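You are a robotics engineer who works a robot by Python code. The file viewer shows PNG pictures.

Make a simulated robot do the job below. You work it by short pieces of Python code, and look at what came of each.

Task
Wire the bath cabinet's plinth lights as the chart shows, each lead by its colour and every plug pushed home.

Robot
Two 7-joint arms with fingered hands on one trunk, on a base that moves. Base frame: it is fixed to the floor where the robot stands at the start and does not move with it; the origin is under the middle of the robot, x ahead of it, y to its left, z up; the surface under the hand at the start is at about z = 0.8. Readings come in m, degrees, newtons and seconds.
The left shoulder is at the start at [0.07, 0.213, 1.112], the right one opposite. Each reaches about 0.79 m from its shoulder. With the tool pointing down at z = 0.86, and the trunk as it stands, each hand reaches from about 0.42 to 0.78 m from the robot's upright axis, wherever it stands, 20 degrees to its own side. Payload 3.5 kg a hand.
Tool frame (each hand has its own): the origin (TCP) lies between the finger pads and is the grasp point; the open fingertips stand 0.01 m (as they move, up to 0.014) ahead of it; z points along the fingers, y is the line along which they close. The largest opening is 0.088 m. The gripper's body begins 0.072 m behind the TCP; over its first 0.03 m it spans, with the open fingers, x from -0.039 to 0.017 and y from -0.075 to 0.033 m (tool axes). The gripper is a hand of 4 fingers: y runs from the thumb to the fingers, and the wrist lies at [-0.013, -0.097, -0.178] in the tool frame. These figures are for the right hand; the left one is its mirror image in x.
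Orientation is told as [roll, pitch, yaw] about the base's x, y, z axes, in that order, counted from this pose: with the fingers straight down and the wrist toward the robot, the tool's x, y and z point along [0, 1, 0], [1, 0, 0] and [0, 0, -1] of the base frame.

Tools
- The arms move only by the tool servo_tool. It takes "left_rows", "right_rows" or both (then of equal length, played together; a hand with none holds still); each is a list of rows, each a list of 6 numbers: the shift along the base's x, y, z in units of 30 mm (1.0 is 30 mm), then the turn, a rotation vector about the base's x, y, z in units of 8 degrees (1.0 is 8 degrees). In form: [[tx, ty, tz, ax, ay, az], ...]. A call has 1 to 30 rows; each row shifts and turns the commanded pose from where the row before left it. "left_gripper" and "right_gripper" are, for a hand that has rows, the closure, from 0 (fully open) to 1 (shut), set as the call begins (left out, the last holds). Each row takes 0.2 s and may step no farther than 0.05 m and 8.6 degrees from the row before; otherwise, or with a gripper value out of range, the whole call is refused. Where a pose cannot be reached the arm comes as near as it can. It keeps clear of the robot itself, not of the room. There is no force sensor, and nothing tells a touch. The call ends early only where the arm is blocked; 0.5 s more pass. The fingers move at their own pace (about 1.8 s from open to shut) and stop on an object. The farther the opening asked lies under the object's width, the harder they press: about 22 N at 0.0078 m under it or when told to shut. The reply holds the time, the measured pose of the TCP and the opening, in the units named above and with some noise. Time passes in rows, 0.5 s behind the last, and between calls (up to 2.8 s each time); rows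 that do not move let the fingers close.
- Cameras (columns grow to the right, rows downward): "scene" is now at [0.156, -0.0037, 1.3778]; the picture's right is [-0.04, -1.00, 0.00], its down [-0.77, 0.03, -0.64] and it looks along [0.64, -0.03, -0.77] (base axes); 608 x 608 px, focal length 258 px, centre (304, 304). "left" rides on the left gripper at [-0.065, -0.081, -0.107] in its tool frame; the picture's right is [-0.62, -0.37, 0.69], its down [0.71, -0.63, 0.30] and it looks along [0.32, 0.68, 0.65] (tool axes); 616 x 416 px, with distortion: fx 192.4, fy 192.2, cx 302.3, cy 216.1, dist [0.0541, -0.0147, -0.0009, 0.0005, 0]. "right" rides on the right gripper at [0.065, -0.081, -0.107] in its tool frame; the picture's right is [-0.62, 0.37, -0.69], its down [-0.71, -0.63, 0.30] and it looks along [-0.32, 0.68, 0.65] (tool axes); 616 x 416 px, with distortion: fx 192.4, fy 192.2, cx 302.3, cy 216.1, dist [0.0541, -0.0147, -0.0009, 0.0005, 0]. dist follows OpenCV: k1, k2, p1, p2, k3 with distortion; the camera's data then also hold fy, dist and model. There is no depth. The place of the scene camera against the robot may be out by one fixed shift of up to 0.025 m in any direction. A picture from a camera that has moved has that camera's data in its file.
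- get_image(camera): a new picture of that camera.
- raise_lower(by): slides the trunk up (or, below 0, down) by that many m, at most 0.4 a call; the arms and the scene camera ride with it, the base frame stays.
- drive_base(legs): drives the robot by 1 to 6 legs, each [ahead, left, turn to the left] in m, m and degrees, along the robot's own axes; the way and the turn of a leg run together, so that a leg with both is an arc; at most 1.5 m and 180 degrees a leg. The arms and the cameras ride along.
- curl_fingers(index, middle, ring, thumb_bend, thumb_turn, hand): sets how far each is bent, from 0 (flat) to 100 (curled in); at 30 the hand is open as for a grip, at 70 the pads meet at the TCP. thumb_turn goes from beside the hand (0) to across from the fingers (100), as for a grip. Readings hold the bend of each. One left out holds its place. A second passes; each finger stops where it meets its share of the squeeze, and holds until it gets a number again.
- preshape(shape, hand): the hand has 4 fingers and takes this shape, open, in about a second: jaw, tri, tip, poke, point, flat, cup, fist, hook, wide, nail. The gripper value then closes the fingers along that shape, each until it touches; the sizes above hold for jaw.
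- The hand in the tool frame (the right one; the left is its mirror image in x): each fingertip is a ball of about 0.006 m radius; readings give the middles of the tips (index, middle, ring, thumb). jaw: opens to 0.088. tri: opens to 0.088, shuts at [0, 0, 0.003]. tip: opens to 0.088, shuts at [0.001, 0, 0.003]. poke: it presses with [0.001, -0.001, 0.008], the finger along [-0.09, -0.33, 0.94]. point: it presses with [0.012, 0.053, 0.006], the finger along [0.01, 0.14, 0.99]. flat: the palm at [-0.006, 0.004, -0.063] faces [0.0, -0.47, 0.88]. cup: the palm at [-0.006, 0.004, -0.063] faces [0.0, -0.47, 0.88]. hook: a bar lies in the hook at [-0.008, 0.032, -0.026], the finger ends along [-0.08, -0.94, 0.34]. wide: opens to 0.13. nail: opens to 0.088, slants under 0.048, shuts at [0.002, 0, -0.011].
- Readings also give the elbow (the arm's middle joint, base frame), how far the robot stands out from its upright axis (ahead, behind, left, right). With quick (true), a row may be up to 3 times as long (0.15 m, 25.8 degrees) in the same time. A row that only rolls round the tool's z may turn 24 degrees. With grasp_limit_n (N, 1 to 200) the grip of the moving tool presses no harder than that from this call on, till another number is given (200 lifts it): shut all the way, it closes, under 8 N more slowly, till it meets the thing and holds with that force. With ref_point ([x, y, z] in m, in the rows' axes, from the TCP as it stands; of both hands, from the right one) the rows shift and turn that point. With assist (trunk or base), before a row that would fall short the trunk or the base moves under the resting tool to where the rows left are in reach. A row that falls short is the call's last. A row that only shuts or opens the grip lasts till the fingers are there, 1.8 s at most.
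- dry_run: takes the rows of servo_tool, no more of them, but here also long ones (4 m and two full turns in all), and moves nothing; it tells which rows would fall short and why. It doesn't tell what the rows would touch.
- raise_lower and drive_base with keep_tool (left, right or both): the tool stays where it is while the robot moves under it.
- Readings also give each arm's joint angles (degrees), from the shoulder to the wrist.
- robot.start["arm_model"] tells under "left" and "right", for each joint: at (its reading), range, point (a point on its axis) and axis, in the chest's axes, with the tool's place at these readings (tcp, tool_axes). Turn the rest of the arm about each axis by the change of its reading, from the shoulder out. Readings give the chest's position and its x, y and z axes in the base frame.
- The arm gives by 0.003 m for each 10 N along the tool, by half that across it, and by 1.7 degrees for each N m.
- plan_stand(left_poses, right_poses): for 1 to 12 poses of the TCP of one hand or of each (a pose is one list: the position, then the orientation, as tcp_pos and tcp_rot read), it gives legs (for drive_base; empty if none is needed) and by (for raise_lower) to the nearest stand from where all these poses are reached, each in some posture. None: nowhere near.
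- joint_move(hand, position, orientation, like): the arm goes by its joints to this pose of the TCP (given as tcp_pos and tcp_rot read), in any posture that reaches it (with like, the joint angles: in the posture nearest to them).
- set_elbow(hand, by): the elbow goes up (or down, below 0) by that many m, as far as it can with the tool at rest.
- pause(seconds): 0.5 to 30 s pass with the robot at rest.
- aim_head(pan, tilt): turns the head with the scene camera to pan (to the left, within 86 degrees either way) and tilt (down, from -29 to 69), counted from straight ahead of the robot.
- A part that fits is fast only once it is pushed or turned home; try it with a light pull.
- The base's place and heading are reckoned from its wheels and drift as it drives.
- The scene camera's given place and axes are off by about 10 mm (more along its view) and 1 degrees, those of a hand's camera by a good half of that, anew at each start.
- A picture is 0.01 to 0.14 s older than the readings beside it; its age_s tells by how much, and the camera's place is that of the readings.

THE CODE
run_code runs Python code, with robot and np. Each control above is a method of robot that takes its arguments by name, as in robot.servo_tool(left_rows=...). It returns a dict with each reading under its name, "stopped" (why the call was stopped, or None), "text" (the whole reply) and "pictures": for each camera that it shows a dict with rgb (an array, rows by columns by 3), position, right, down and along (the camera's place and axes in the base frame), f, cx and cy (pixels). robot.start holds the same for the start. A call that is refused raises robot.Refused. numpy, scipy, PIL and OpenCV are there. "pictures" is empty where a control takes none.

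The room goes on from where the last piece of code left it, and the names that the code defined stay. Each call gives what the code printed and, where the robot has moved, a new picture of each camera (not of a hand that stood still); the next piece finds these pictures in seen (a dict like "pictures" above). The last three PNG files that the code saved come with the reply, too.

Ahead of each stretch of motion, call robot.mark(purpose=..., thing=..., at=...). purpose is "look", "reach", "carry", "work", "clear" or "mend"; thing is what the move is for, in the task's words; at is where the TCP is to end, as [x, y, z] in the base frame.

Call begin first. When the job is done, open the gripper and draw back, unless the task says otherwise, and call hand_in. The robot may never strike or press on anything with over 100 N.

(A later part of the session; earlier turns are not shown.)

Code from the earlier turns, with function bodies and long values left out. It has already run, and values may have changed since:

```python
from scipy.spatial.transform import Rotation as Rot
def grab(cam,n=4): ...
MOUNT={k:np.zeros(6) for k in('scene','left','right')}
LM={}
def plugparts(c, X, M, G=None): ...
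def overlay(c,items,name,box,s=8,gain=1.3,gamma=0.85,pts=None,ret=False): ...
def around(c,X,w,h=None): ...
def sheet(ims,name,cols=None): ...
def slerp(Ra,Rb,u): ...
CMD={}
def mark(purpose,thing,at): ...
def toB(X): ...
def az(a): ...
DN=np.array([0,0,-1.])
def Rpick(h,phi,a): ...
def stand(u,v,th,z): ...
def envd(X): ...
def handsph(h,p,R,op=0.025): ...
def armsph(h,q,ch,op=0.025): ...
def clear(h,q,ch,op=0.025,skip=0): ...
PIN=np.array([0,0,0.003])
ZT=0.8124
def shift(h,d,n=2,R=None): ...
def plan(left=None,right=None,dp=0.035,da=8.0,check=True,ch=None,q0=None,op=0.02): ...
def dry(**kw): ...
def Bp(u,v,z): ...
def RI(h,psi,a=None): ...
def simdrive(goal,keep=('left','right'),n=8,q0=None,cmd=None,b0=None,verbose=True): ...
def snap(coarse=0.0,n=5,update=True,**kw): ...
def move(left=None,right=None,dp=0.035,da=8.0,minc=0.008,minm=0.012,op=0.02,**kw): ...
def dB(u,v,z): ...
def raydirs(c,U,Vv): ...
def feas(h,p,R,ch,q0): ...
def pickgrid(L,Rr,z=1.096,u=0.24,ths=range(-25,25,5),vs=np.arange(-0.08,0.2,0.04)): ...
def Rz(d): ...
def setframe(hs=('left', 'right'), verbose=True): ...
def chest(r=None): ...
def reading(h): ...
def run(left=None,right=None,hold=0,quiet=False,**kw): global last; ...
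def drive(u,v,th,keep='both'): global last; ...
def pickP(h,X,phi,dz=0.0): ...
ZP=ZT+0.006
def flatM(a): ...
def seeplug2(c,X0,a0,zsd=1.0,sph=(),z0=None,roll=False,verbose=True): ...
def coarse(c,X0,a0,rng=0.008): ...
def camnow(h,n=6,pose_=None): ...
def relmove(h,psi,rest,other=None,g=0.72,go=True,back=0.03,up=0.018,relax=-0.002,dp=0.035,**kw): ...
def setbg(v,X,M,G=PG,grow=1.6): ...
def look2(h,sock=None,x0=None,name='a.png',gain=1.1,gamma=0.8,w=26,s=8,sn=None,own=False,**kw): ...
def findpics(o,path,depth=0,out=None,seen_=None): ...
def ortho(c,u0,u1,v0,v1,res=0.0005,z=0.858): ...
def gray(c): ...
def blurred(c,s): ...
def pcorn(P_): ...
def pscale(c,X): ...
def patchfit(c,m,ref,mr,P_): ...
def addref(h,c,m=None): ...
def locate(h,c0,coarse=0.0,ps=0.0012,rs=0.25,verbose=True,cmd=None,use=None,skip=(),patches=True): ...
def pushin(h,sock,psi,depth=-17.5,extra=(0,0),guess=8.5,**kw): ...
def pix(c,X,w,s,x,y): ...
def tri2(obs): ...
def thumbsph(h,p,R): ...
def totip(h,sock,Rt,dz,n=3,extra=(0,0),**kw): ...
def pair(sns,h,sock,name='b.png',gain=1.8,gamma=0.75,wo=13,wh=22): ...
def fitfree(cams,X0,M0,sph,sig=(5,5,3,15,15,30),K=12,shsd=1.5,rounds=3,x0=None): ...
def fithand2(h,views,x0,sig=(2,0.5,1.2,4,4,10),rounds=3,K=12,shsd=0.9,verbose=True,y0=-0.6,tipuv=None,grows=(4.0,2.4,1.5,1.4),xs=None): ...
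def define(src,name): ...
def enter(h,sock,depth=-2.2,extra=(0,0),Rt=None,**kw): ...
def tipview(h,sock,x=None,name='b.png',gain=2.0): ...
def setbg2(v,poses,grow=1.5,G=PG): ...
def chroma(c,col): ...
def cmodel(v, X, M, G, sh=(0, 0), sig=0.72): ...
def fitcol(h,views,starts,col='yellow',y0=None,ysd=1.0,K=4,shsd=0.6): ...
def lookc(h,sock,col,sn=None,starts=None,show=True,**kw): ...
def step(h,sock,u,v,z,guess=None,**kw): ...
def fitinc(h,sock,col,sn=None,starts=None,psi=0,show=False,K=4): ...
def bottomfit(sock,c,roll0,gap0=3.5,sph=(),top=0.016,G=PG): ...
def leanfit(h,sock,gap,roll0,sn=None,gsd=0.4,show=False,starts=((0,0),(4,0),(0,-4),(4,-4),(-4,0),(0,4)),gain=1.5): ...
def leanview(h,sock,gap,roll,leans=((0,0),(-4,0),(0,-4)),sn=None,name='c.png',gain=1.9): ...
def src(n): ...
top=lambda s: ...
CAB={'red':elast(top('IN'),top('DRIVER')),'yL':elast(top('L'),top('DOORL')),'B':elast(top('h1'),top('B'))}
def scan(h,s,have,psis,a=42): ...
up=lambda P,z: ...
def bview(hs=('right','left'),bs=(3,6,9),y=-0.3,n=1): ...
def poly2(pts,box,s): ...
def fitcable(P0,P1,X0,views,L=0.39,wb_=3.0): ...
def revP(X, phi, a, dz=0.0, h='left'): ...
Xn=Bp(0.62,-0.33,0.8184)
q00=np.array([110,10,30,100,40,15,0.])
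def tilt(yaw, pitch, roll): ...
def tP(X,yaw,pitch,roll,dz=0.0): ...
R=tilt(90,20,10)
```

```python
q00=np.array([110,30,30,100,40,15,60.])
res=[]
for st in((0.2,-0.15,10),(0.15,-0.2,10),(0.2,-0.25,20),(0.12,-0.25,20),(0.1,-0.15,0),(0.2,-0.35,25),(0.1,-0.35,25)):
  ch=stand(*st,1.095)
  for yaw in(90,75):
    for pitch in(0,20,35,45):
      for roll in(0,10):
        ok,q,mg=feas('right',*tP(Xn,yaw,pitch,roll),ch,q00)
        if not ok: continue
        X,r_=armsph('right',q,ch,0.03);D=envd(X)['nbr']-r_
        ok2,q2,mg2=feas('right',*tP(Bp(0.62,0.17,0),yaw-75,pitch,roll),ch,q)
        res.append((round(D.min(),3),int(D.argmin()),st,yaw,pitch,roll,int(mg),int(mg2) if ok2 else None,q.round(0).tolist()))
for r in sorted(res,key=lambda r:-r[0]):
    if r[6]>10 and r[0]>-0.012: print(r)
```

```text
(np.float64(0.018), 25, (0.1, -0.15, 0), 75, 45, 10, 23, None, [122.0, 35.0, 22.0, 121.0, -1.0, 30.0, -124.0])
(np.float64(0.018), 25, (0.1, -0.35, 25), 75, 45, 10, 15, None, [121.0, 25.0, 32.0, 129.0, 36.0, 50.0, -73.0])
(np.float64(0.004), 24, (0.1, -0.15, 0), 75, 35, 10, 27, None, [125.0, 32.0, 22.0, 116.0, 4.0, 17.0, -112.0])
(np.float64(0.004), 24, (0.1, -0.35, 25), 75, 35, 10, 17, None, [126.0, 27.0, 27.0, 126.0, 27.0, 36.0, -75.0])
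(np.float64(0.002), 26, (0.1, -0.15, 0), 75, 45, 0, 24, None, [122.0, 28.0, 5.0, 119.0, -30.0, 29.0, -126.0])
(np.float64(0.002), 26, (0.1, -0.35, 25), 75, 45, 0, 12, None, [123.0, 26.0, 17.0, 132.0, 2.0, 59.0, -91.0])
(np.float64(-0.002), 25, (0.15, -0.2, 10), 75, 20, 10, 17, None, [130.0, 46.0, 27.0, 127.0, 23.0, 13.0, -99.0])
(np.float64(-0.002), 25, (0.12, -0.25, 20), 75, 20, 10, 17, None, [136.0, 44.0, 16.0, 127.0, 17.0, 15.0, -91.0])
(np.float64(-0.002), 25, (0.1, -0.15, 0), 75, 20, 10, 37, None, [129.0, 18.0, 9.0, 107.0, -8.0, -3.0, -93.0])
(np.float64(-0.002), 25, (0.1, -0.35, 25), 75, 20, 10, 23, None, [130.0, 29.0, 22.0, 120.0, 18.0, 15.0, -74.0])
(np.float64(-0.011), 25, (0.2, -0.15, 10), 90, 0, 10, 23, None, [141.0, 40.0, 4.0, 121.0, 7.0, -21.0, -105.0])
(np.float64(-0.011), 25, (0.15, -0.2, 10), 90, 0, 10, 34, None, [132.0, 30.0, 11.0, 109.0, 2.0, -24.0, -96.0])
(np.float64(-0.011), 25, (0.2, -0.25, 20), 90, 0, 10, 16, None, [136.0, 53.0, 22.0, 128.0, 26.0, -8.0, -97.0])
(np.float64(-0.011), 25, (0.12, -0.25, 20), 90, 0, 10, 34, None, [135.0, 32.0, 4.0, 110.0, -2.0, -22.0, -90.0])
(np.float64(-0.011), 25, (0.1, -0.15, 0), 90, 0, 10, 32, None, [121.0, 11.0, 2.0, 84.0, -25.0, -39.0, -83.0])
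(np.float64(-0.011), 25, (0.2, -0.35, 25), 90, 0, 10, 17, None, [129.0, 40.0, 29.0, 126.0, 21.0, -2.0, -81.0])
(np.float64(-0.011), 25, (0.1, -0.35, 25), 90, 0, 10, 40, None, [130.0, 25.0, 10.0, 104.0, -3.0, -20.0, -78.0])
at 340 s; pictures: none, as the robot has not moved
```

```python
def gP(h,X,phi,a,dz=0.0,back=0.0,roll=2.5):
    f=phi-6.4;R=Rpick(h,f,a);ax=np.cross(R[:,1],[0,0,1.]);R=Rot.from_rotvec(ax/np.linalg.norm(ax)*np.radians(roll)).as_matrix()@R
    return np.r_[X[:2],ZT+0.006+dz]-az(f)*back-R@PIN,R
q00=np.array([112,-12,29,89,63,18,-11.])
for a in(-15,0,15,30):
  for st in((0.22,-0.05,-45),(0.22,0.1,-45),(0.22,0.1,-30),(0.22,-0.05,-30),(0.22,0.15,-60),(0.22,0.0,-60),(0.22,0.1,-15)):
    ch=stand(*st,1.095);ok,q,mg=feas('right',*gP('right',Xn,180,a),ch,q00)
    print(a,st,ok,int(mg),q.round(0),clear('right',q,ch,0.03,skip=4) if ok else '')
print(last['trunk travel left (down, up)'],last['stands out'])
```

```text
-15 (0.22, -0.05, -45) False 3 [104. -18.  65.  83.  81.  16.  60.] 
-15 (0.22, 0.1, -45) True 11 [105. -10.  52.  73.  70.  14.  44.] (0.016, 'table', 6)
-15 (0.22, 0.1, -30) True 13 [111.   7.  44.  94.  71.  15.  59.] (0.016, 'table', 6)
-15 (0.22, -0.05, -30) True 3 [112. -14.  52.  95.  81.   5.  80.] (0.016, 'table', 6)
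-15 (0.22, 0.15, -60) True 3 [ 78. -18. 105.  36.  61.  57. -23.] (0.016, 'table', 6)
-15 (0.22, 0.0, -60) False 3 [ 81. -18.  91.  67.  81.  50.  21.] 
-15 (0.22, 0.1, -15) True 15 [119.  22.  31. 111.  69.  18.  71.] (0.016, 'table', 6)
0 (0.22, -0.05, -45) False 3 [104. -18.  65.  76.  81.   7.  46.] 
0 (0.22, 0.1, -45) False 3 [ 98. -18.  56.  48.  81.   7.  21.] 
0 (0.22, 0.1, -30) True 6 [108.   0.  44.  77.  77.   0.  43.] (0.02, 'table', 6)
0 (0.22, -0.05, -30) False 3 [111. -18.  49.  82.  81. -10.  61.] 
0 (0.22, 0.15, -60) False 3 [ 62. -18. 125.  46.  14.  86. -87.] 
0 (0.22, 0.0, -60) False 3 [ 85. -18.  89.  65.  81.  40.  15.] 
0 (0.22, 0.1, -15) True 9 [116.  18.  34.  98.  75.   3.  55.] (0.02, 'table', 6)
15 (0.22, -0.05, -45) False 3 [105. -18.  65.  72.  81.  -0.  35.] 
15 (0.22, 0.1, -45) False 3 [ 98. -18.  55.  46.  81.   3.  11.] 
15 (0.22, 0.1, -30) True 3 [102. -14.  31.  52.  81. -20.  23.] (0.021, 'table', 6)
15 (0.22, -0.05, -30) False 3 [110. -18.  47.  74.  81. -19.  45.] 
15 (0.22, 0.15, -60) False 3 [ 62. -18. 122.  47.  10.  90. -97.] 
15 (0.22, 0.0, -60) False 3 [ 88. -18.  86.  64.  81.  32.   9.] 
15 (0.22, 0.1, -15) True 3 [111.  10.  33.  80.  81. -12.  38.] (0.021, 'table', 6)
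30 (0.22, -0.05, -45) False 3 [105. -18.  63.  69.  81.  -6.  27.] 
30 (0.22, 0.1, -45) False 3 [ 99. -18.  53.  46.  81.  -0.   4.] 
30 (0.22, 0.1, -30) False 3 [100. -18.  22.  45.  81. -30.  11.] 
30 (0.22, -0.05, -30) False 3 [110. -18.  44.  69.  81. -26.  34.] 
30 (0.22, 0.15, -60) False 3 [  62.  -18.  118.   47.    6.   94. -107.] 
30 (0.22, 0.0, -60) False 3 [ 91. -18.  83.  63.  81.  26.   3.] 
30 (0.22, 0.1, -15) True 3 [103.  -5.  14.  58.  81. -36.  18.] (0.021, 'table', 6)
[-0.657, 0.183] [0.719, 0.265, 0.271, 0.514]
at 340 s; pictures: none, as the robot has not moved
```

```python
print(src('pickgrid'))
for z in(1.095,1.17):
 for a in(-35,-25,-15):
  o_=[]
  for st in((0.2,0.1,-12),(0.2,0.1,-20),(0.22,0.15,-15),(0.16,0.1,-12),(0.2,0.05,-12),(0.2,0.05,-5),(0.2,0.15,-5)):
    ch=stand(*st,z);ok,q,mg=feas('right',*gP('right',Xn,182,a),ch,q00)
    o_.append((st,int(mg) if ok else None))
  print(z,a,o_,q.round(0))
X,r_=handsph('right',*gP('right',Xn,182,-25),0.03);print(((X[:,2]-r_-ZT)*1000).round(0))
print(np.array(last['right_fingertips']))
```

```text
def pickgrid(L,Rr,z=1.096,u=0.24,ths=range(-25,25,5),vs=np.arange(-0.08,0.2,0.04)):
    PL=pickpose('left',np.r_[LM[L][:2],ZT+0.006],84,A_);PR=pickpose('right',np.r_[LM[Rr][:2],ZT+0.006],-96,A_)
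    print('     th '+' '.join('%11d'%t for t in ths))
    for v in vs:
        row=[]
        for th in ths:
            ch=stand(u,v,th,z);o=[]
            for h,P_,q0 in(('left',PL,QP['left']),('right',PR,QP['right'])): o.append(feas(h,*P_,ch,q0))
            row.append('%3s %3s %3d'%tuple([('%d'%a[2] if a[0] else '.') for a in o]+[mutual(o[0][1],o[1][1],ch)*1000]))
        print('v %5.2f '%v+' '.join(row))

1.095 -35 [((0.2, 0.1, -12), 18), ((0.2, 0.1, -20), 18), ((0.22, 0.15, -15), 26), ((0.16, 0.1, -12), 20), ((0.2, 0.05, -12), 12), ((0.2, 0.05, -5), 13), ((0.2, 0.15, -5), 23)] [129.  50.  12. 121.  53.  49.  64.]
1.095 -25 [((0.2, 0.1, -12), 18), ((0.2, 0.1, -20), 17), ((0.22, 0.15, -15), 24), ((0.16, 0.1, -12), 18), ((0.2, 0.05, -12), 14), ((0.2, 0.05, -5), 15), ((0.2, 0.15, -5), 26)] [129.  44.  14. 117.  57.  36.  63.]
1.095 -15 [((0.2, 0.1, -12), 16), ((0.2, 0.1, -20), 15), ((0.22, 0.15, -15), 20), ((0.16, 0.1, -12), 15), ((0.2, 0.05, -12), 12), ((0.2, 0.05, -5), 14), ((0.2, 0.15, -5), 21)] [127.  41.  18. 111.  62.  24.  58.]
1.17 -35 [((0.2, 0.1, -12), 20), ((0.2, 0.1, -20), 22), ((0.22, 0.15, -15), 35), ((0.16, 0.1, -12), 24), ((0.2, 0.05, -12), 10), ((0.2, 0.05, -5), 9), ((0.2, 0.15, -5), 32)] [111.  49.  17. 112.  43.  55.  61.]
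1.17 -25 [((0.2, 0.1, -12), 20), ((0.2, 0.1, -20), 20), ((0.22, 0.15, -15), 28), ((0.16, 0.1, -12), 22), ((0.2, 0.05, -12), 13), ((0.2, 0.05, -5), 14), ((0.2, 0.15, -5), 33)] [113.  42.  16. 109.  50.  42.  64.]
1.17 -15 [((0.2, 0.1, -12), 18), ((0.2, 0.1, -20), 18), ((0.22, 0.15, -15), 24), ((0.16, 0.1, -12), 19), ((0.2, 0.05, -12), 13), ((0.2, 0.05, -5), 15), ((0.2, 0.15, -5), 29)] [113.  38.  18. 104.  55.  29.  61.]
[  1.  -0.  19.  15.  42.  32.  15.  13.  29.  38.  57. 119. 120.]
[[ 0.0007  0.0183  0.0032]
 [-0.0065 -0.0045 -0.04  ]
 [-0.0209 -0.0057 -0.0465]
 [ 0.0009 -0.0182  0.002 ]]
at 340 s; pictures: none, as the robot has not moved
```

```python
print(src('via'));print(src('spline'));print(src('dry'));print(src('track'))
goal=(0.20,0.13,-8,1.094)
HR=gP('right',Xn,182,-22,dz=0.075,back=0.002)
HL=(Bp(0.56,0.40,0.96),pickP('left',Bp(0.7,0.3,0),84)[1])
fr=carried(HR,goal);fl=carried(HL,goal)
print(toB(fr[0]),toB(fl[0]))
mr=(Bp(0.86,0.06,0.97),slerp(CMD['right'][1],fr[1],0.45))
ml=(Bp(0.70,0.40,0.97),slerp(CMD['left'][1],fl[1],0.3))
ml2=(Bp(0.52,0.50,0.99),slerp(CMD['left'][1],fl[1],0.7))
PS=plan(left=[ml,ml2,fl],right=[mr,fr],dp=0.045,da=8,op=0.03);print(dry(**PS))
ride(goal,{h:plan.Q[h][-1] for h in plan.Q})
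```

```text
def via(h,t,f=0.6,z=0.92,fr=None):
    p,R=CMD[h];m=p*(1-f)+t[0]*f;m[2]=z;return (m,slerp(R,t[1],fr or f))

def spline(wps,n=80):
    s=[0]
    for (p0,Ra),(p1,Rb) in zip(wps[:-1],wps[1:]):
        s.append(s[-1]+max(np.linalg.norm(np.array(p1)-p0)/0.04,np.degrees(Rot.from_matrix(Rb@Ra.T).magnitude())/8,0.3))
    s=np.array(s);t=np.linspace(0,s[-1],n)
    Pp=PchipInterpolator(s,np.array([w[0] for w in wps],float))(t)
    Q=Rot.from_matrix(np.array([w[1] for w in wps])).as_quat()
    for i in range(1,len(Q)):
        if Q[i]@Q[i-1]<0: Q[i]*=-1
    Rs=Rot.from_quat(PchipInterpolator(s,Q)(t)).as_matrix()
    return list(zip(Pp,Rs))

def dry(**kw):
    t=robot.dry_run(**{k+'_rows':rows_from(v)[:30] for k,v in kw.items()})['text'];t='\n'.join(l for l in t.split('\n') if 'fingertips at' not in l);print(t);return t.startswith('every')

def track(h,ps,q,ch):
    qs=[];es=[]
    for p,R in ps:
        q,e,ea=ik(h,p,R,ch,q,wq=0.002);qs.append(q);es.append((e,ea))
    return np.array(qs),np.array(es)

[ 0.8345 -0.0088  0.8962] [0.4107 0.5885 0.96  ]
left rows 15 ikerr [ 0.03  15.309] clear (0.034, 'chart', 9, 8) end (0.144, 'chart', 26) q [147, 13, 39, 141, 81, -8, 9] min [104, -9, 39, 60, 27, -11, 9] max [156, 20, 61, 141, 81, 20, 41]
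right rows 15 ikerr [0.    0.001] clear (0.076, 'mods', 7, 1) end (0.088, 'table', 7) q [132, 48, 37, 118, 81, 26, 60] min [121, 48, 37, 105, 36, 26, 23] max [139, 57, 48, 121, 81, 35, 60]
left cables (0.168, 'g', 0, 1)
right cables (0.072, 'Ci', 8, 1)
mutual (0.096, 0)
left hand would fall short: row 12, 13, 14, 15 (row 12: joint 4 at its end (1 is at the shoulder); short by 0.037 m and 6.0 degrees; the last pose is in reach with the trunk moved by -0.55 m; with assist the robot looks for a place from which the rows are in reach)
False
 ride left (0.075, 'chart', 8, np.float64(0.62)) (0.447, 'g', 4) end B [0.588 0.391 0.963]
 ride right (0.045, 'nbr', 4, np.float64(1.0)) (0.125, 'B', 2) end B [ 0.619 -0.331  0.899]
at 340 s; pictures: scene
```

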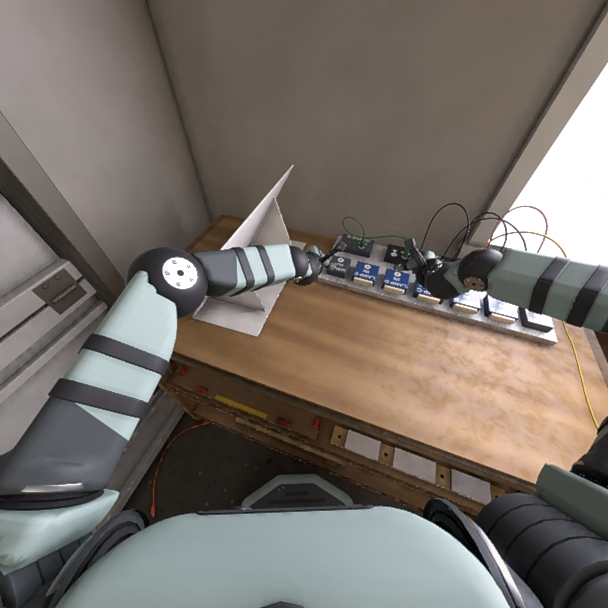

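```python
RP=pickP('left',Bp(0.7,0.3,0),84)[1]
for pos,f_ in(((0.60,0.50,0.97),0.55),((0.58,0.52,0.97),0.7),((0.58,0.50,0.97),0.85)):
    HL=(Bp(*pos),slerp(RI('left',-40),RP,f_));fl=carried(HL,goal)
    ml=(Bp(0.72,0.39,0.96),slerp(CMD['left'][1],fl[1],0.3))
    ml2=(Bp(0.54,0.52,0.98),slerp(CMD['left'][1],fl[1],0.7))
    print(toB(fl[0]).round(3),toB(HL[1][:,2]).round(2))
    PS=plan(left=[ml,ml2,fl],right=[mr,fr],dp=0.045,da=8,op=0.03);print(dry(**PS))
    ride(goal,{h:plan.Q[h][-1] for h in plan.Q})
```

```text
[0.394 0.695 0.97 ] [ 0.18  0.1  -0.98]
left rows 16 ikerr [ 0.031 13.44 ] clear (0.037, 'chart', 4, 8) end (0.176, 'lwall', 8) q [167, 52, 17, 141, 81, 19, 11] min [104, -9, 17, 60, 27, 3, 8] max [167, 60, 65, 141, 81, 24, 56]
right rows 16 ikerr [0.    0.001] clear (0.075, 'mods', 7, 1) end (0.088, 'table', 7) q [132, 48, 37, 118, 81, 26, 60] min [121, 48, 37, 105, 36, 26, 23] max [139, 57, 48, 121, 81, 35, 60]
left cables (0.169, 'g', 0, 1)
right cables (0.072, 'Ci', 8, 1)
mutual (0.096, 0)
left hand would fall short: row 10, 11, 12, 13, 14, 15, 16 (row 10: joint 4 at its end (1 is at the shoulder); short by 0.023 m and 2.0 degrees; the last pose is in reach with the trunk moved by -0.1 m; with assist the robot looks for a place from which the rows are in reach)
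False
 ride left (0.011, 'chart', 4, np.float64(0.88)) (0.453, 'g', 4) end B [0.625 0.488 0.959]
 ride right (0.045, 'nbr', 4, np.float64(1.0)) (0.125, 'B', 2) end B [ 0.619 -0.331  0.899]
[0.367 0.702 0.97 ] [ 0.1   0.3  -0.95]
left rows 17 ikerr [ 0.03  14.432] clear (0.034, 'chart', 9, 8) end (0.167, 'lwall', 8) q [167, 48, 14, 141, 81, 17, 0] min [104, -9, 14, 60, 27, 1, 0] max [167, 54, 62, 141, 81, 22, 49]
right rows 17 ikerr [0.    0.001] clear (0.075, 'mods', 7, 1) end (0.088, 'table', 7) q [132, 48, 37, 118, 81, 26, 60] min [121, 48, 37, 105, 36, 26, 23] max [139, 57, 48, 121, 81, 35, 60]
left cables (0.168, 'g', 0, 1)
right cables (0.072, 'Ci', 8, 1)
mutual (0.096, 0)
left hand would fall short: row 11, 12, 13, 14, 15, 16, 17 (row 11: joint 4 at its end (1 is at the shoulder); short by 0.023 m and 2.0 degrees; the last pose is in reach with the trunk moved by 0.15 m; with assist the robot looks for a place from which the rows are in reach)
False
 ride left (0.014, 'chart', 8, np.float64(1.0)) (0.468, 'g', 4) end B [0.607 0.512 0.96 ]
 ride right (0.045, 'nbr', 4, np.float64(1.0)) (0.125, 'B', 2) end B [ 0.619 -0.331  0.899]
[0.377 0.685 0.97 ] [ 0.05  0.49 -0.87]
left rows 16 ikerr [ 0.024 11.213] clear (0.033, 'chart', 9, 7) end (0.183, 'lwall', 8) q [167, 46, 18, 141, 81, 13, -12] min [104, -9, 18, 60, 27, 0, -12] max [167, 47, 54, 141, 81, 21, 44]
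right rows 16 ikerr [0.    0.001] clear (0.075, 'mods', 7, 1) end (0.088, 'table', 7) q [132, 48, 37, 118, 81, 26, 60] min [121, 48, 37, 105, 36, 26, 23] max [139, 57, 48, 121, 81, 35, 60]
left cables (0.169, 'g', 0, 1)
right cables (0.072, 'Ci', 8, 1)
mutual (0.096, 0)
left hand would fall short: row 11, 12, 13, 14, 15, 16 (row 11: joint 4 at its end (1 is at the shoulder); short by 0.012 m and 1.0 degrees; the last pose is in reach with the trunk moved by -0.4 m; with assist the robot looks for a place from which the rows are in reach)
False
 ride left (0.015, 'chart', 8, np.float64(1.0)) (0.463, 'g', 4) end B [0.604 0.5   0.969]
 ride right (0.045, 'nbr', 4, np.float64(1.0)) (0.125, 'B', 2) end B [ 0.619 -0.331  0.899]
at 340 s; pictures: scene
```

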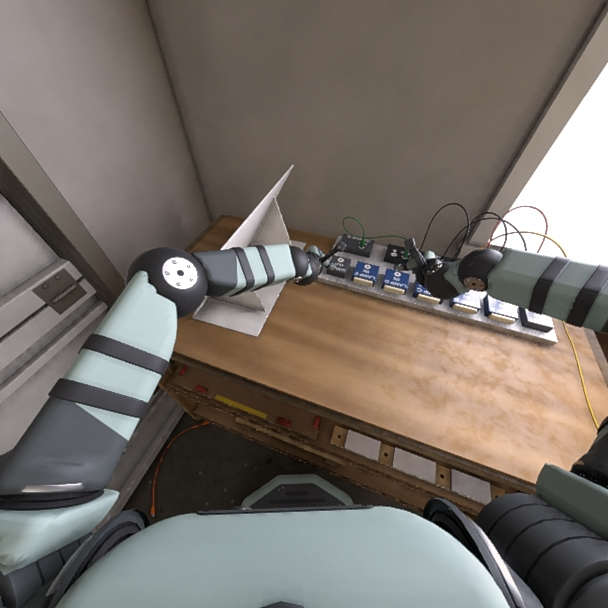

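```python
LM['tL']=Bp(0.68,0.22,0.8184);LM['tR']=Bp(0.68,-0.22,0.8184)
pickgrid('tL','tR',u=0.19,ths=range(-25,5,5),vs=(0.0,0.04,0.08,0.12))
goal=(0.19,0.09,-12,1.094)
HL=(Bp(0.90,0.345,0.93),RI('left',-25))
HR=gP('right',Xn,182,-22,dz=0.075,back=0.002);fr=carried(HR,goal)
mr=(Bp(0.87,0.07,0.97),slerp(CMD['right'][1],fr[1],0.45))
PS=plan(left=[HL],right=[mr,fr],dp=0.045,da=8,op=0.03);print(dry(**PS))
q,ch=simdrive(goal,keep=('left',),q0={h:plan.Q[h][-1] for h in plan.Q},cmd={'left':HL,'right':fr})
X,r_=armsph('left',q['left'],ch);print(np.c_[toB(X),r_].round(2)[[0,9,11,18,20,22,24,26]])
```

```text
th         -25         -20         -15         -10          -5           0
v  0.00  11   3  19  12   3  11  12   3   8  12   6   8  13  10   8  10   9   7
v  0.04  11   3  17  10   3  13  10   7  12  10  11  11   9  13  11   5  12  10
v  0.08   9   4  21   8   7  20   8  12  19   8  16  18   4  18  17   3  16  14
v  0.12   7   7  28   6  11  27   6  17  26   4  22  26   3  24  24   .  22  32
left rows 6 ikerr [0.    0.001] clear (0.047, 'mods', 6, 1) end (0.082, 'mods', 6) q [108, -13, 55, 60, 48, 22, 47] min [104, -13, 48, 60, 27, 17, 32] max [108, -9, 55, 61, 48, 22, 47]
right rows 6 ikerr [0.    0.003] clear (0.083, 'mods', 7, 1) end (0.088, 'table', 7) q [126, 34, 43, 116, 81, 21, 68] min [121, 34, 43, 105, 36, 21, 23] max [137, 58, 47, 119, 81, 35, 68]
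left cables (0.151, 'g', 0, 1)
right cables (0.064, 'Ci', 2, 2)
mutual (0.072, 6)
every row is in reach
True
 drive left err 0.0 (0.082, 'mods', 6, np.float64(0.0)) [124.  44.  34.  93.  44.  34.  46.]
 drive right err 0 (0.045, 'nbr', 4, np.float64(1.0)) [126.  34.  43. 116.  81.  21.  68.]
[[0.91 0.36 0.93 0.01]
 [0.85 0.37 0.97 0.03]
 [0.83 0.28 1.06 0.02]
 [0.57 0.41 1.18 0.05]
 [0.63 0.36 1.14 0.05]
 [0.7  0.32 1.1  0.05]
 [0.73 0.32 1.04 0.05]
 [0.78 0.33 1.01 0.04]]
at 340 s; pictures: scene
```

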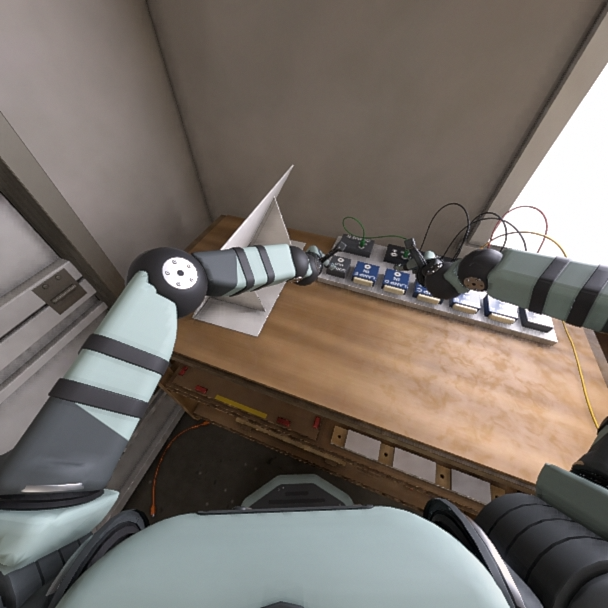

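```python
mark('reach','second yellow lead',HR[0])
run(**PS,right_gripper=0.76)
drive(*goal[:3],keep='left')
sn=snap(0.02,n=6,ps=0.008,rs=0.9,update=False)
```

```text
left cmd B [0.9   0.345 0.93 ] read-cmd [ 0.7 -2.2  1. ] rot [-0.1 -0.3  0.4] tips [[-0.5, 17.9, 3.2], [0.4, -19.5, 2.9]] q [108, -13, 56, 61, 49, 23, 48]
right cmd B [0.8313 0.0718 0.8962] read-cmd [-2.3 -2.4  0.7] rot [ 0.2 -0.1  0.1] tips [[1.2, 15.8, 4.4], [-0.1, -17.5, 3.5]] q [133, 29, 32, 118, 72, 18, 71]
t 342.0
drive [-0.057 -0.079] -34.6 t 347.2 stopped None [  0.19    0.084 -10.312   1.094]
  left moved [-5.5 17.   1.6] [-0.2 -0.1  1.4] q [125.4, 44.4, 33.9, 94.3, 44.1, 33.9, 46.0]
  right moved [-243.6 -367.3    2.7] [  0.   -0.2 -33. ] q [132.8, 28.7, 32.4, 118.2, 71.9, 17.4, 70.7]
left loc d [-6.  14.3  1.2] [-0.07 -0.15  1.18] sd [0.37 0.24 0.48] DOORR E D R doorrt et rt en-1 en+1 doorrn-1 dimmern+1 dimmerc rms 0.16
right loc d [0. 0. 0.] [0. 0. 0.] sd [10. 10.  8.]  rms 0.0
at 347 s; pictures: scene, right, left
```

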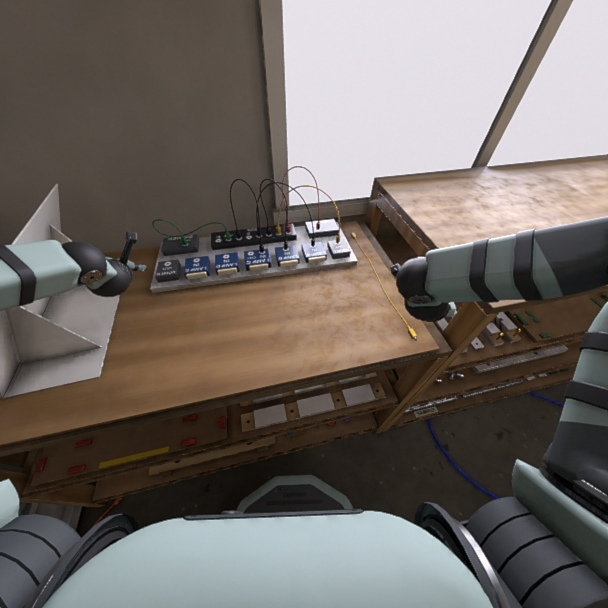

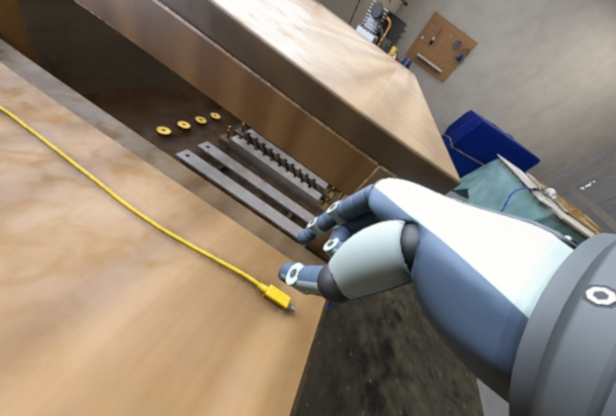

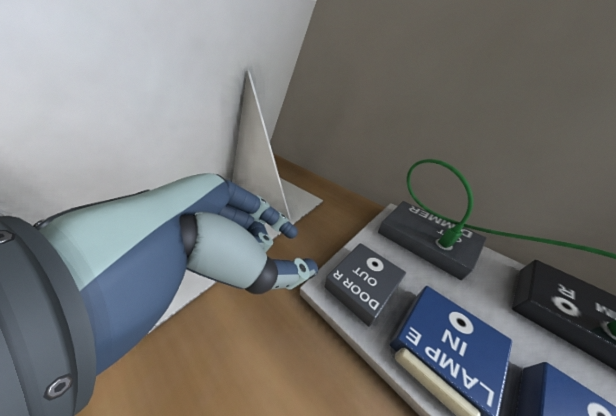

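```python
CMD['left']=(sn['left']['p'],sn['left']['R']);setframe(('left',))
p,R=reading('right');CMD['right']=(p,R);c=camnow('right',8)
def px2plane(c,u,v,z):
    D=raydirs(c,np.array([float(u)]),np.array([float(v)]))[0];return c['position']+D*((z-c['position'][2])/D[2])
X0=px2plane(c,277,296,ZP);Xa=px2plane(c,262,287,ZP);d=X0-Xa;a0=np.degrees(np.arctan2(d[1],d[0]));print(toB(X0),a0,toB(p))
X,a,v=seeplug2(c,coarse(c,X0,a0,0.003),a0,zsd=0.05);ims=v.show(gain=1.0)
X_,a_,v=seeplug2(c,X,a,zsd=3);ims+=v.show(gain=1.0)
ims.append(overlay(c,[plugparts(c,X,flatM(a))],'',around(c,X,24),9,gain=1.0,ret=True))
sheet(ims,'a.png',5)
print([toB(px2plane(c,u,v,0.8143)).round(3).tolist() for u,v in((240,273),(190,244),(130,207),(60,152),(0,108))])
print('edge',[toB(px2plane(c,u,v,ZT)).round(3).tolist() for u,v in((326,300),(291,414),(170,172),(60,98))])
```

```text
frame yaw -0.59 off at hands [[2.2, -6.1, 0.7]] base [  0.19    0.084 -10.514   1.094]
[ 0.6161 -0.321   0.8184] 177.8188109556783 [ 0.629  -0.3214  0.8984]
plug B [ 0.6164 -0.3196  0.8184] moved [0.4 0.4 0. ] az 175.6 sd [0.04 0.02 0.01 0.09] roll 0.0 cost/px 2.53
plug B [ 0.6168 -0.3184  0.8208] moved [0.1 0.2 2.4] az 175.6 sd [0.04 0.03 0.34 0.09] roll -0.0 cost/px 2.6
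[[0.661, -0.32, 0.814], [0.718, -0.316, 0.814], [0.784, -0.313, 0.814], [0.87, -0.319, 0.814], [0.943, -0.32, 0.814]]
edge [[0.562, -0.353, 0.812], [0.56, -0.255, 0.812], [0.803, -0.374, 0.812], [0.949, -0.371, 0.812]]
at 347 s; pictures: none, as the robot has not moved
```

```python
Xy=(X+X_)/2;AY=-22
T=gP('right',Xy,a+6.4,AY,dz=0.018,back=0.001)
mark('reach','second yellow lead, near plug',gP('right',Xy,a+6.4,AY,back=0.001)[0])
move(right=[T],dp=0.025,op=0.025,only='right')
p,R=reading('right');CMD['right']=((p+CMD['right'][0])/2,slerp(CMD['right'][1],R,0.5));c=camnow('right',8)
f=np.array(last['right_fingertips']);p,R=CMD['right']
sph=[(p+R@(f[3]+np.array(d)),r_) for d,r_ in(([0,0,0],.0075),([0,-.003,-.006],.0085),([0,-.005,-.012],.0095),([0,-.007,-.02],.0095))]+[(p+R@f[0],0.0065)]
X,a,v=seeplug2(c,coarse(c,Xy,a,0.004),a,zsd=0.05,sph=sph);ims=v.show(gain=1.0)
X_,a_,v=seeplug2(c,X,a,zsd=3,sph=sph)
ims.append(overlay(c,[plugparts(c,X,flatM(a))],'',around(c,X,30),8,gain=1.0,ret=True))
sheet(ims,'b.png',3)
```

```text
right rows 4 ikerr [0. 0.] clear (0.031, 'table', 7, 4) end (0.031, 'table', 7) q [123, 26, 31, 117, 70, 24, 78] min [123, 26, 31, 117, 70, 17, 70] max [132, 28, 32, 118, 72, 24, 78]
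right cables (0.318, 'yL', 11, 1)
mutual (0.372, 4)
every row is in reach
left cmd B [0.894  0.3593 0.9312] read-cmd [ 0.6  0.4 -1. ] rot [-0.2  0.1  0. ] tips [[-0.5, 17.9, 3.2], [0.4, -19.5, 2.9]] q [126, 44, 34, 94, 44, 34, 46]
right cmd B [ 0.6164 -0.3189  0.8392] read-cmd [-0.7 -0.7 -1.8] rot [-0.1  0.1  0.3] tips [[1.2, 15.8, 4.4], [-0.1, -17.5, 3.5]] q [125, 24, 27, 118, 67, 23, 79]
t 349.1
plug B [ 0.6168 -0.32    0.8184] moved [-0.9  0.9 -0. ] az 175.6 sd [0.04 0.04 0.01 0.13] roll 0.0 cost/px 2.28
plug B [ 0.6169 -0.3193  0.8193] moved [0.  0.1 0.9] az 176.1 sd [0.05 0.04 0.3  0.15] roll 0.0 cost/px 2.5
at 349 s; pictures: scene, right, b.png
```

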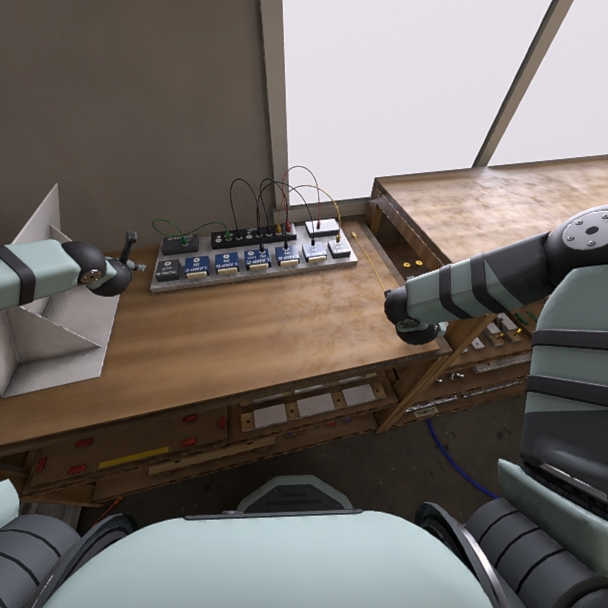

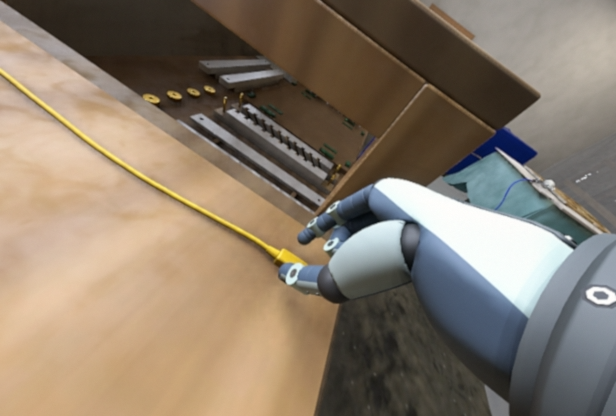

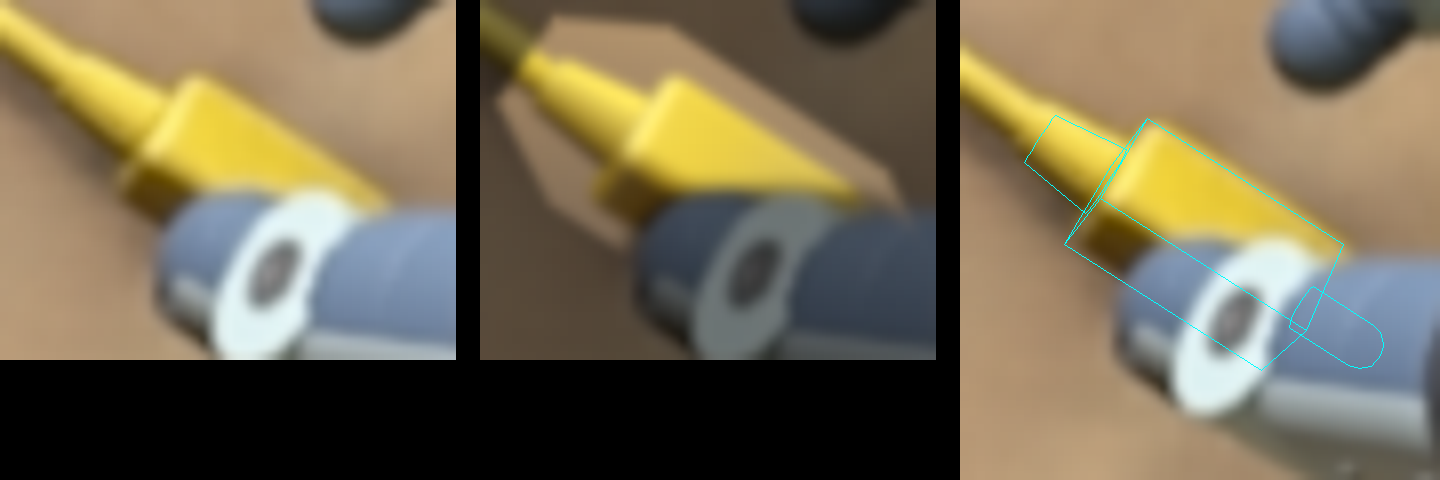

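```python
Xy=Bp(0.6168,-0.3196,0.8184)
T=gP('right',Xy,175.8+6.4,AY,dz=0.0016,back=0.001)
p,R=CMD['right'];ps=[(p,R)]+[(p+(T[0]-p)*np.array([min(1,t*1.6)]*2+[t]),slerp(R,T[1],min(1,t*1.6))) for t in(.35,.7,.9,1)]
run(right=ps,only='right')
c=camnow('right',6);p,R=CMD['right']
im1=overlay(c,[plugparts(c,Xy,flatM(175.8))],'',around(c,Xy,30),8,gain=1.0,ret=True)
sheet([im1],'a.png')
```

```text
left cmd B [0.894  0.3593 0.9312] read-cmd [ 0.6  0.4 -1.1] rot [-0.2  0.1  0. ] tips [[-0.5, 17.9, 3.2], [0.4, -19.5, 2.9]] q [126, 44, 34, 94, 44, 34, 46]
right cmd B [ 0.6167 -0.3195  0.8228] read-cmd [-0.6  0.5  0.1] rot [-0.1  0.1  0.1] tips [[1.2, 15.8, 4.4], [-0.1, -17.5, 3.5]] q [122, 23, 27, 117, 66, 25, 80]
t 350.0
at 350 s; pictures: scene, right, a.png
```

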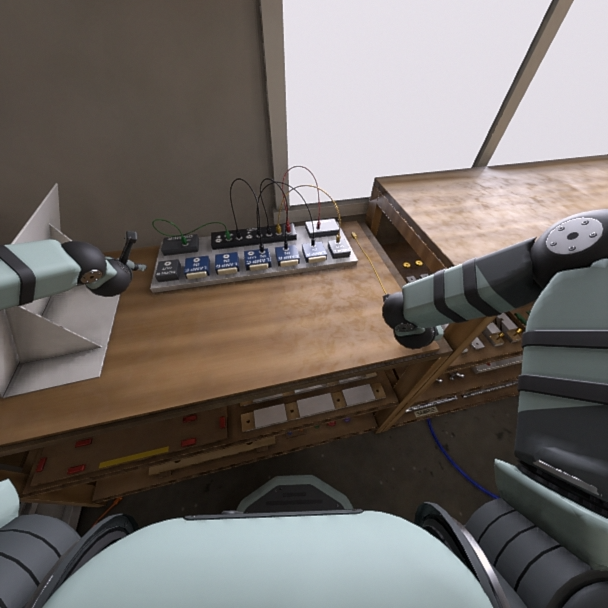

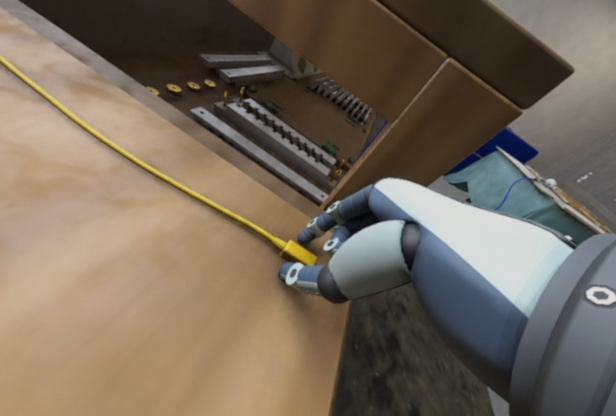

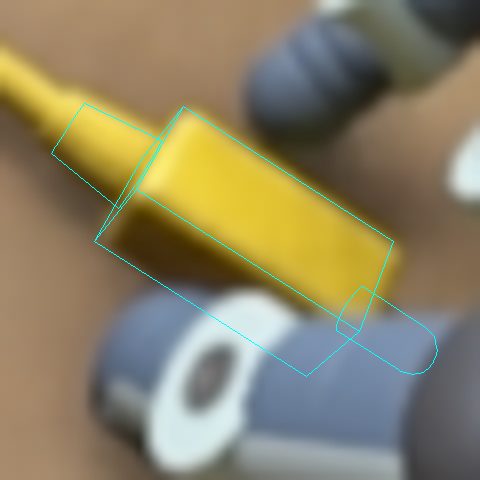

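```python
run(right=shift('right',dB(0,0,-0.5),1),hold=3,only='right',right_gripper=1,grasp_limit_n=12)
c=camnow('right',6)
sheet([overlay(c,[plugparts(c,Xy,flatM(175.8))],'',around(c,Xy,30),8,gain=1.0,ret=True)],'a.png')
G=lambda u,v,z,phi,a=AY:(Bp(u,v,z),gP('right',Xy,phi,a)[1])
W1=[G(0.612,-0.318,0.85,182),G(0.59,-0.305,0.93,186),G(0.56,-0.26,1.05,200)]
W2=[G(0.57,-0.17,1.16,225),G(0.63,-0.03,1.2,255),G(0.66,0.05,1.19,268)]
W3=[G(0.67,0.0,1.1,270,-10),G(0.68,-0.1,0.96,270,15),G(0.68,-0.2,0.83,270,40)]
PS=plan(right=W1+W2+W3,dp=0.045,op=0.012);print(plan.Q['right'].round(0)[::2]);dry(**PS)
```

```text
left cmd B [0.894  0.3593 0.9312] read-cmd [ 0.6  0.5 -1. ] rot [-0.2  0.1  0. ] tips [[-0.5, 17.9, 3.2], [0.4, -19.5, 2.9]] q [126, 44, 34, 94, 44, 34, 46]
right cmd B [ 0.6167 -0.3195  0.8223] read-cmd [ 0.8 -0.2 -0.3] rot [-0.1  0.1  0. ] tips [[1.3, 8.2, 4.4], [1.0, -11.6, 2.0]] q [122, 23, 27, 117, 66, 25, 80]
t 351.7
right rows 26 ikerr [0.007 1.237] clear (0.02, 'table', 3, 26) end (0.02, 'table', 3) q [118, -2, 32, 107, 64, 28, -8] min [118, -2, 27, 94, 53, -24, -11] max [167, 41, 72, 137, 81, 28, 79]
right cables (0.258, 'B', 4, 22)
mutual (0.24, 16)
[[122.  23.  27. 116.  66.  24.  79.]
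 [134.  26.  29. 124.  70.  18.  78.]
 [151.  30.  32. 133.  73.   9.  70.]
 [167.  35.  39. 137.  74.  -3.  57.]
 [167.  41.  56. 129.  81. -12.  39.]
 [167.  38.  66. 121.  78. -19.  25.]
 [162.  31.  69. 109.  69. -22.  14.]
 [155.  22.  72.  99.  59. -24.   6.]
 [149.  16.  70.  95.  53. -22.  -1.]
 [146.  17.  64. 104.  53. -13.  -5.]
 [143.  15.  57. 109.  55.  -3.  -9.]
 [137.  10.  49. 112.  57.   8. -11.]
 [128.   4.  40. 111.  60.  20. -10.]
 [118.  -2.  32. 107.  64.  28.  -8.]]
every row is in reach
at 352 s; pictures: scene, right, a.png
```

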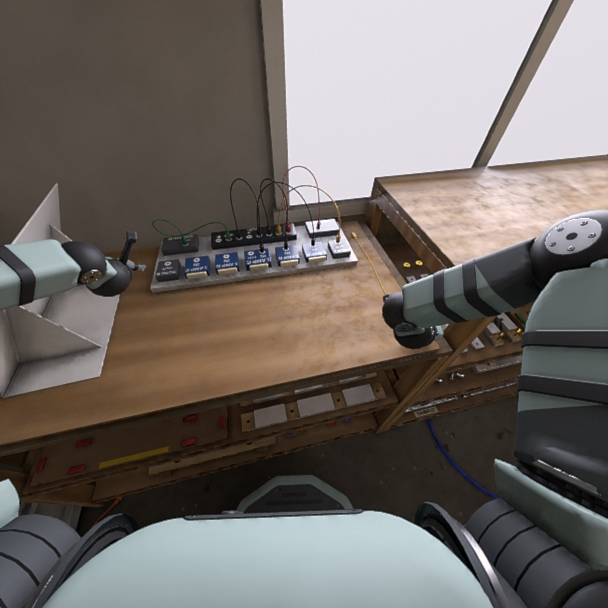

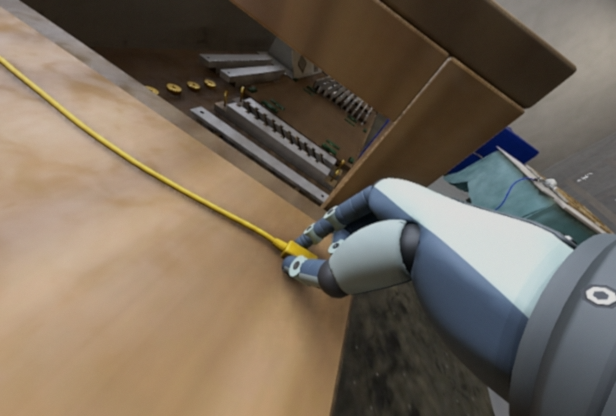

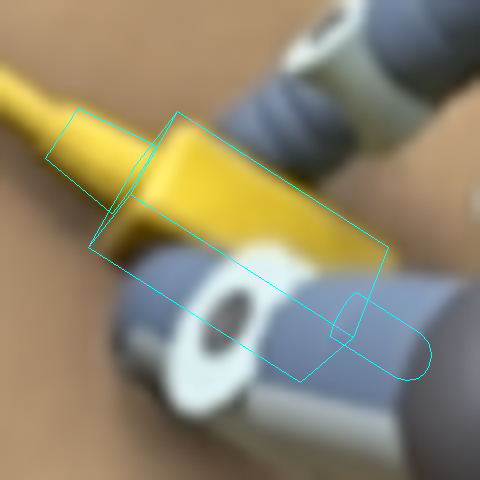

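```python
W1=[G(0.615,-0.318,0.85,182),G(0.605,-0.31,0.93,184),G(0.595,-0.29,1.08,192)]
mark('carry','second yellow lead out to the bench front',Bp(0.68,-0.2,0.823))
move(right=W1,dp=0.035,op=0.012,only='right')
```

```text
right rows 9 ikerr [0.    0.001] clear (0.03, 'table', 7, 1) end (0.151, 'nbr', 2) q [165, 31, 37, 122, 76, -7, 50] min [122, 23, 27, 116, 66, -7, 50] max [165, 31, 37, 126, 76, 24, 79]
right cables (0.323, 'yL', 11, 1)
mutual (0.37, 0)
every row is in reach
left cmd B [0.894  0.3593 0.9312] read-cmd [ 0.7  0.3 -1.2] rot [-0.2  0.   0. ] tips [[-0.5, 17.9, 3.2], [0.4, -19.5, 2.9]] q [125, 44, 34, 94, 44, 34, 46]
right cmd B [ 0.595 -0.29   1.08 ] read-cmd [ 0.5 -3.1 -0. ] rot [-0.1  0.1  0. ] tips [[1.3, 8.2, 4.4], [1.0, -11.6, 2.0]] q [168, 28, 32, 123, 71, -8, 51]
t 354.1
at 355 s; pictures: scene, right
```

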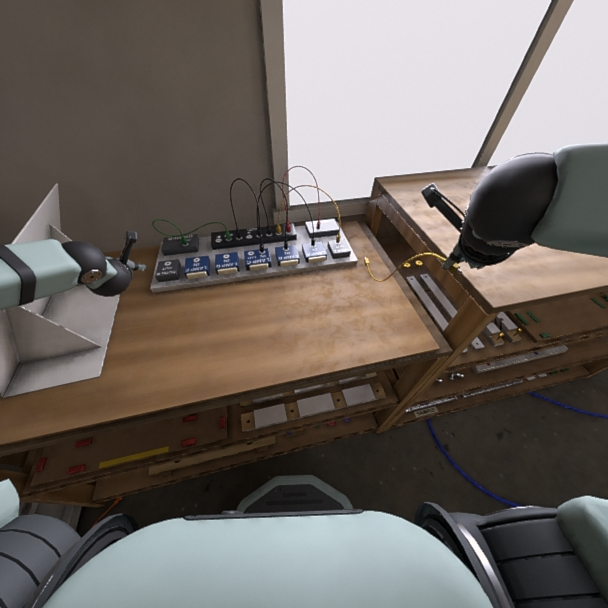

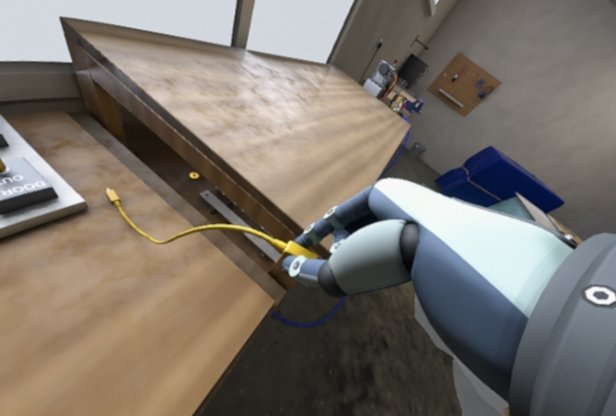

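```python
W2=[G(0.625,-0.25,1.18,212),G(0.655,-0.10,1.255,245),G(0.655,0.06,1.26,264),G(0.655,0.15,1.255,270)]
PS=plan(right=W2,dp=0.035,op=0.012);print(plan.Q['right'].round(0)[::2]);dry(**PS)
for h,q in(('right',plan.Q['right'][-1]),('left',last['left_joint angles'])):
    X,r_=armsph(h,np.array(q),chest());print(np.c_[toB(X),r_].round(2)[[0,9,11,18,19,20,21,22,24,26]])
```

```text
right rows 17 ikerr [0.    0.001] clear (0.165, 'nbr', 2, 1) end (0.382, 'table', 13) q [157, -5, 70, 66, 52, -40, 2] min [157, -5, 33, 66, 52, -40, 0] max [167, 33, 70, 122, 78, -9, 51]
right cables (0.379, 'B', 0, 11)
mutual (0.175, 17)
[[167.  28.  33. 122.  72.  -9.  51.]
 [167.  33.  42. 114.  77. -11.  36.]
 [167.  33.  48. 104.  77. -16.  19.]
 [167.  29.  52.  95.  72. -23.   8.]
 [165.  24.  56.  89.  67. -30.   1.]
 [163.  20.  60.  85.  62. -33.  -0.]
 [161.  14.  65.  82.  58. -35.  -0.]
 [159.   7.  68.  76.  55. -37.   1.]
 [157.  -2.  70.  68.  53. -39.   2.]]
every row is in reach
[[ 0.67  0.15  1.25  0.01]
 [ 0.65  0.11  1.32  0.03]
 [ 0.56  0.17  1.38  0.02]
 [ 0.38 -0.07  1.37  0.05]
 [ 0.4  -0.04  1.38  0.05]
 [ 0.43 -0.    1.4   0.05]
 [ 0.45  0.03  1.41  0.05]
 [ 0.48  0.06  1.42  0.05]
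 [ 0.55  0.07  1.41  0.05]
 [ 0.59  0.09  1.37  0.04]]
[[0.9  0.38 0.93 0.01]
 [0.84 0.38 0.97 0.03]
 [0.82 0.3  1.06 0.02]
 [0.56 0.42 1.18 0.05]
 [0.59 0.4  1.16 0.05]
 [0.62 0.37 1.14 0.05]
 [0.66 0.35 1.12 0.05]
 [0.69 0.33 1.1  0.05]
 [0.72 0.33 1.04 0.05]
 [0.77 0.35 1.01 0.04]]
at 355 s; pictures: scene
```

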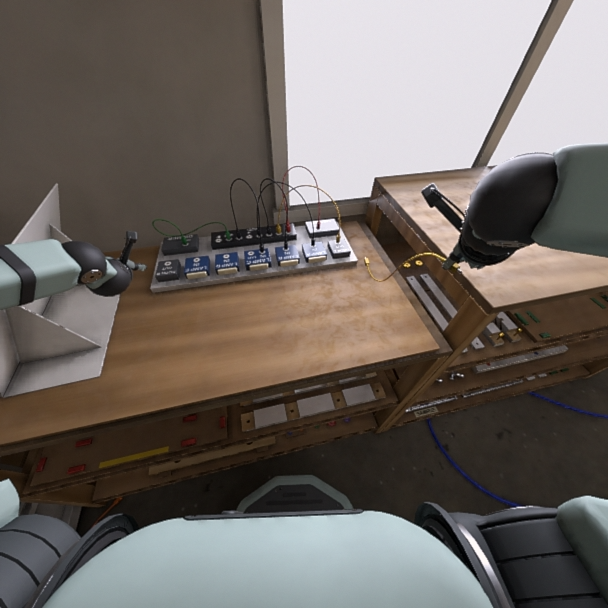

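```python
W2=[G(0.63,-0.255,1.17,210,-32),G(0.665,-0.12,1.235,240,-44),G(0.67,0.03,1.245,258,-48),G(0.665,0.13,1.24,264,-48)]
PS=plan(right=W2,dp=0.035,op=0.012);print(plan.Q['right'].round(0)[::2]);ok=dry(**PS)
X,r_=armsph('right',plan.Q['right'][-1],chest());print(np.c_[toB(X),r_].round(2)[[0,9,11,18,19,20,21,22,24,26]]);print(toB(grab('scene',1)['position']))
```

```text
right rows 16 ikerr [0.    0.001] clear (0.165, 'nbr', 2, 1) end (0.36, 'nbr', 14) q [149, 16, 74, 93, 36, -15, 26] min [149, 16, 33, 93, 36, -17, 19] max [167, 43, 74, 122, 77, -7, 51]
right cables (0.36, 'B', 0, 10)
mutual (0.183, 16)
[[167.  28.  33. 122.  72.  -9.  51.]
 [167.  37.  43. 117.  77.  -7.  39.]
 [167.  42.  50. 111.  72.  -8.  27.]
 [165.  43.  55. 108.  63. -11.  21.]
 [161.  42.  60. 105.  54. -14.  19.]
 [157.  37.  65. 103.  46. -17.  19.]
 [153.  31.  69. 100.  41. -17.  21.]
 [150.  23.  72.  97.  37. -16.  24.]
 [149.  16.  74.  93.  36. -15.  26.]]
every row is in reach
[[ 0.68  0.13  1.24  0.01]
 [ 0.66  0.07  1.28  0.03]
 [ 0.57  0.1   1.37  0.02]
 [ 0.39 -0.18  1.34  0.05]
 [ 0.41 -0.14  1.35  0.05]
 [ 0.44 -0.11  1.36  0.05]
 [ 0.46 -0.07  1.36  0.05]
 [ 0.49 -0.03  1.37  0.05]
 [ 0.55  0.    1.35  0.05]
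 [ 0.59  0.03  1.32  0.04]]
[0.341  0.0558 1.3587]
at 355 s; pictures: scene
```

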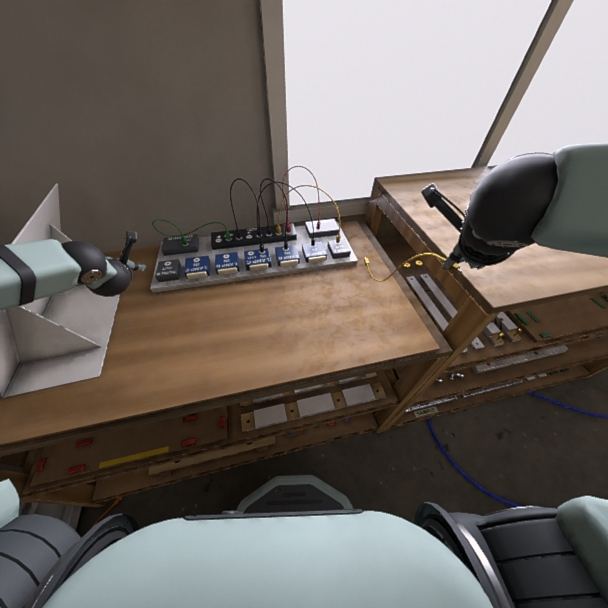

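```python
run(**PS,only='right')
```

```text
left cmd B [0.894  0.3593 0.9312] read-cmd [ 0.5  0.9 -0.6] rot [-0.2  0.   0. ] tips [[-0.5, 17.9, 3.2], [0.4, -19.5, 2.9]] q [125, 44, 34, 94, 44, 34, 46]
right cmd B [0.665 0.13  1.24 ] read-cmd [-1.1 -1.8  2.4] rot [ 0.   0.4 -0. ] tips [[0.9, 7.7, 3.3], [-0.2, -12.1, 3.1]] q [146, 17, 79, 94, 41, -14, 24]
t 358.5
at 361 s; pictures: scene, right
```

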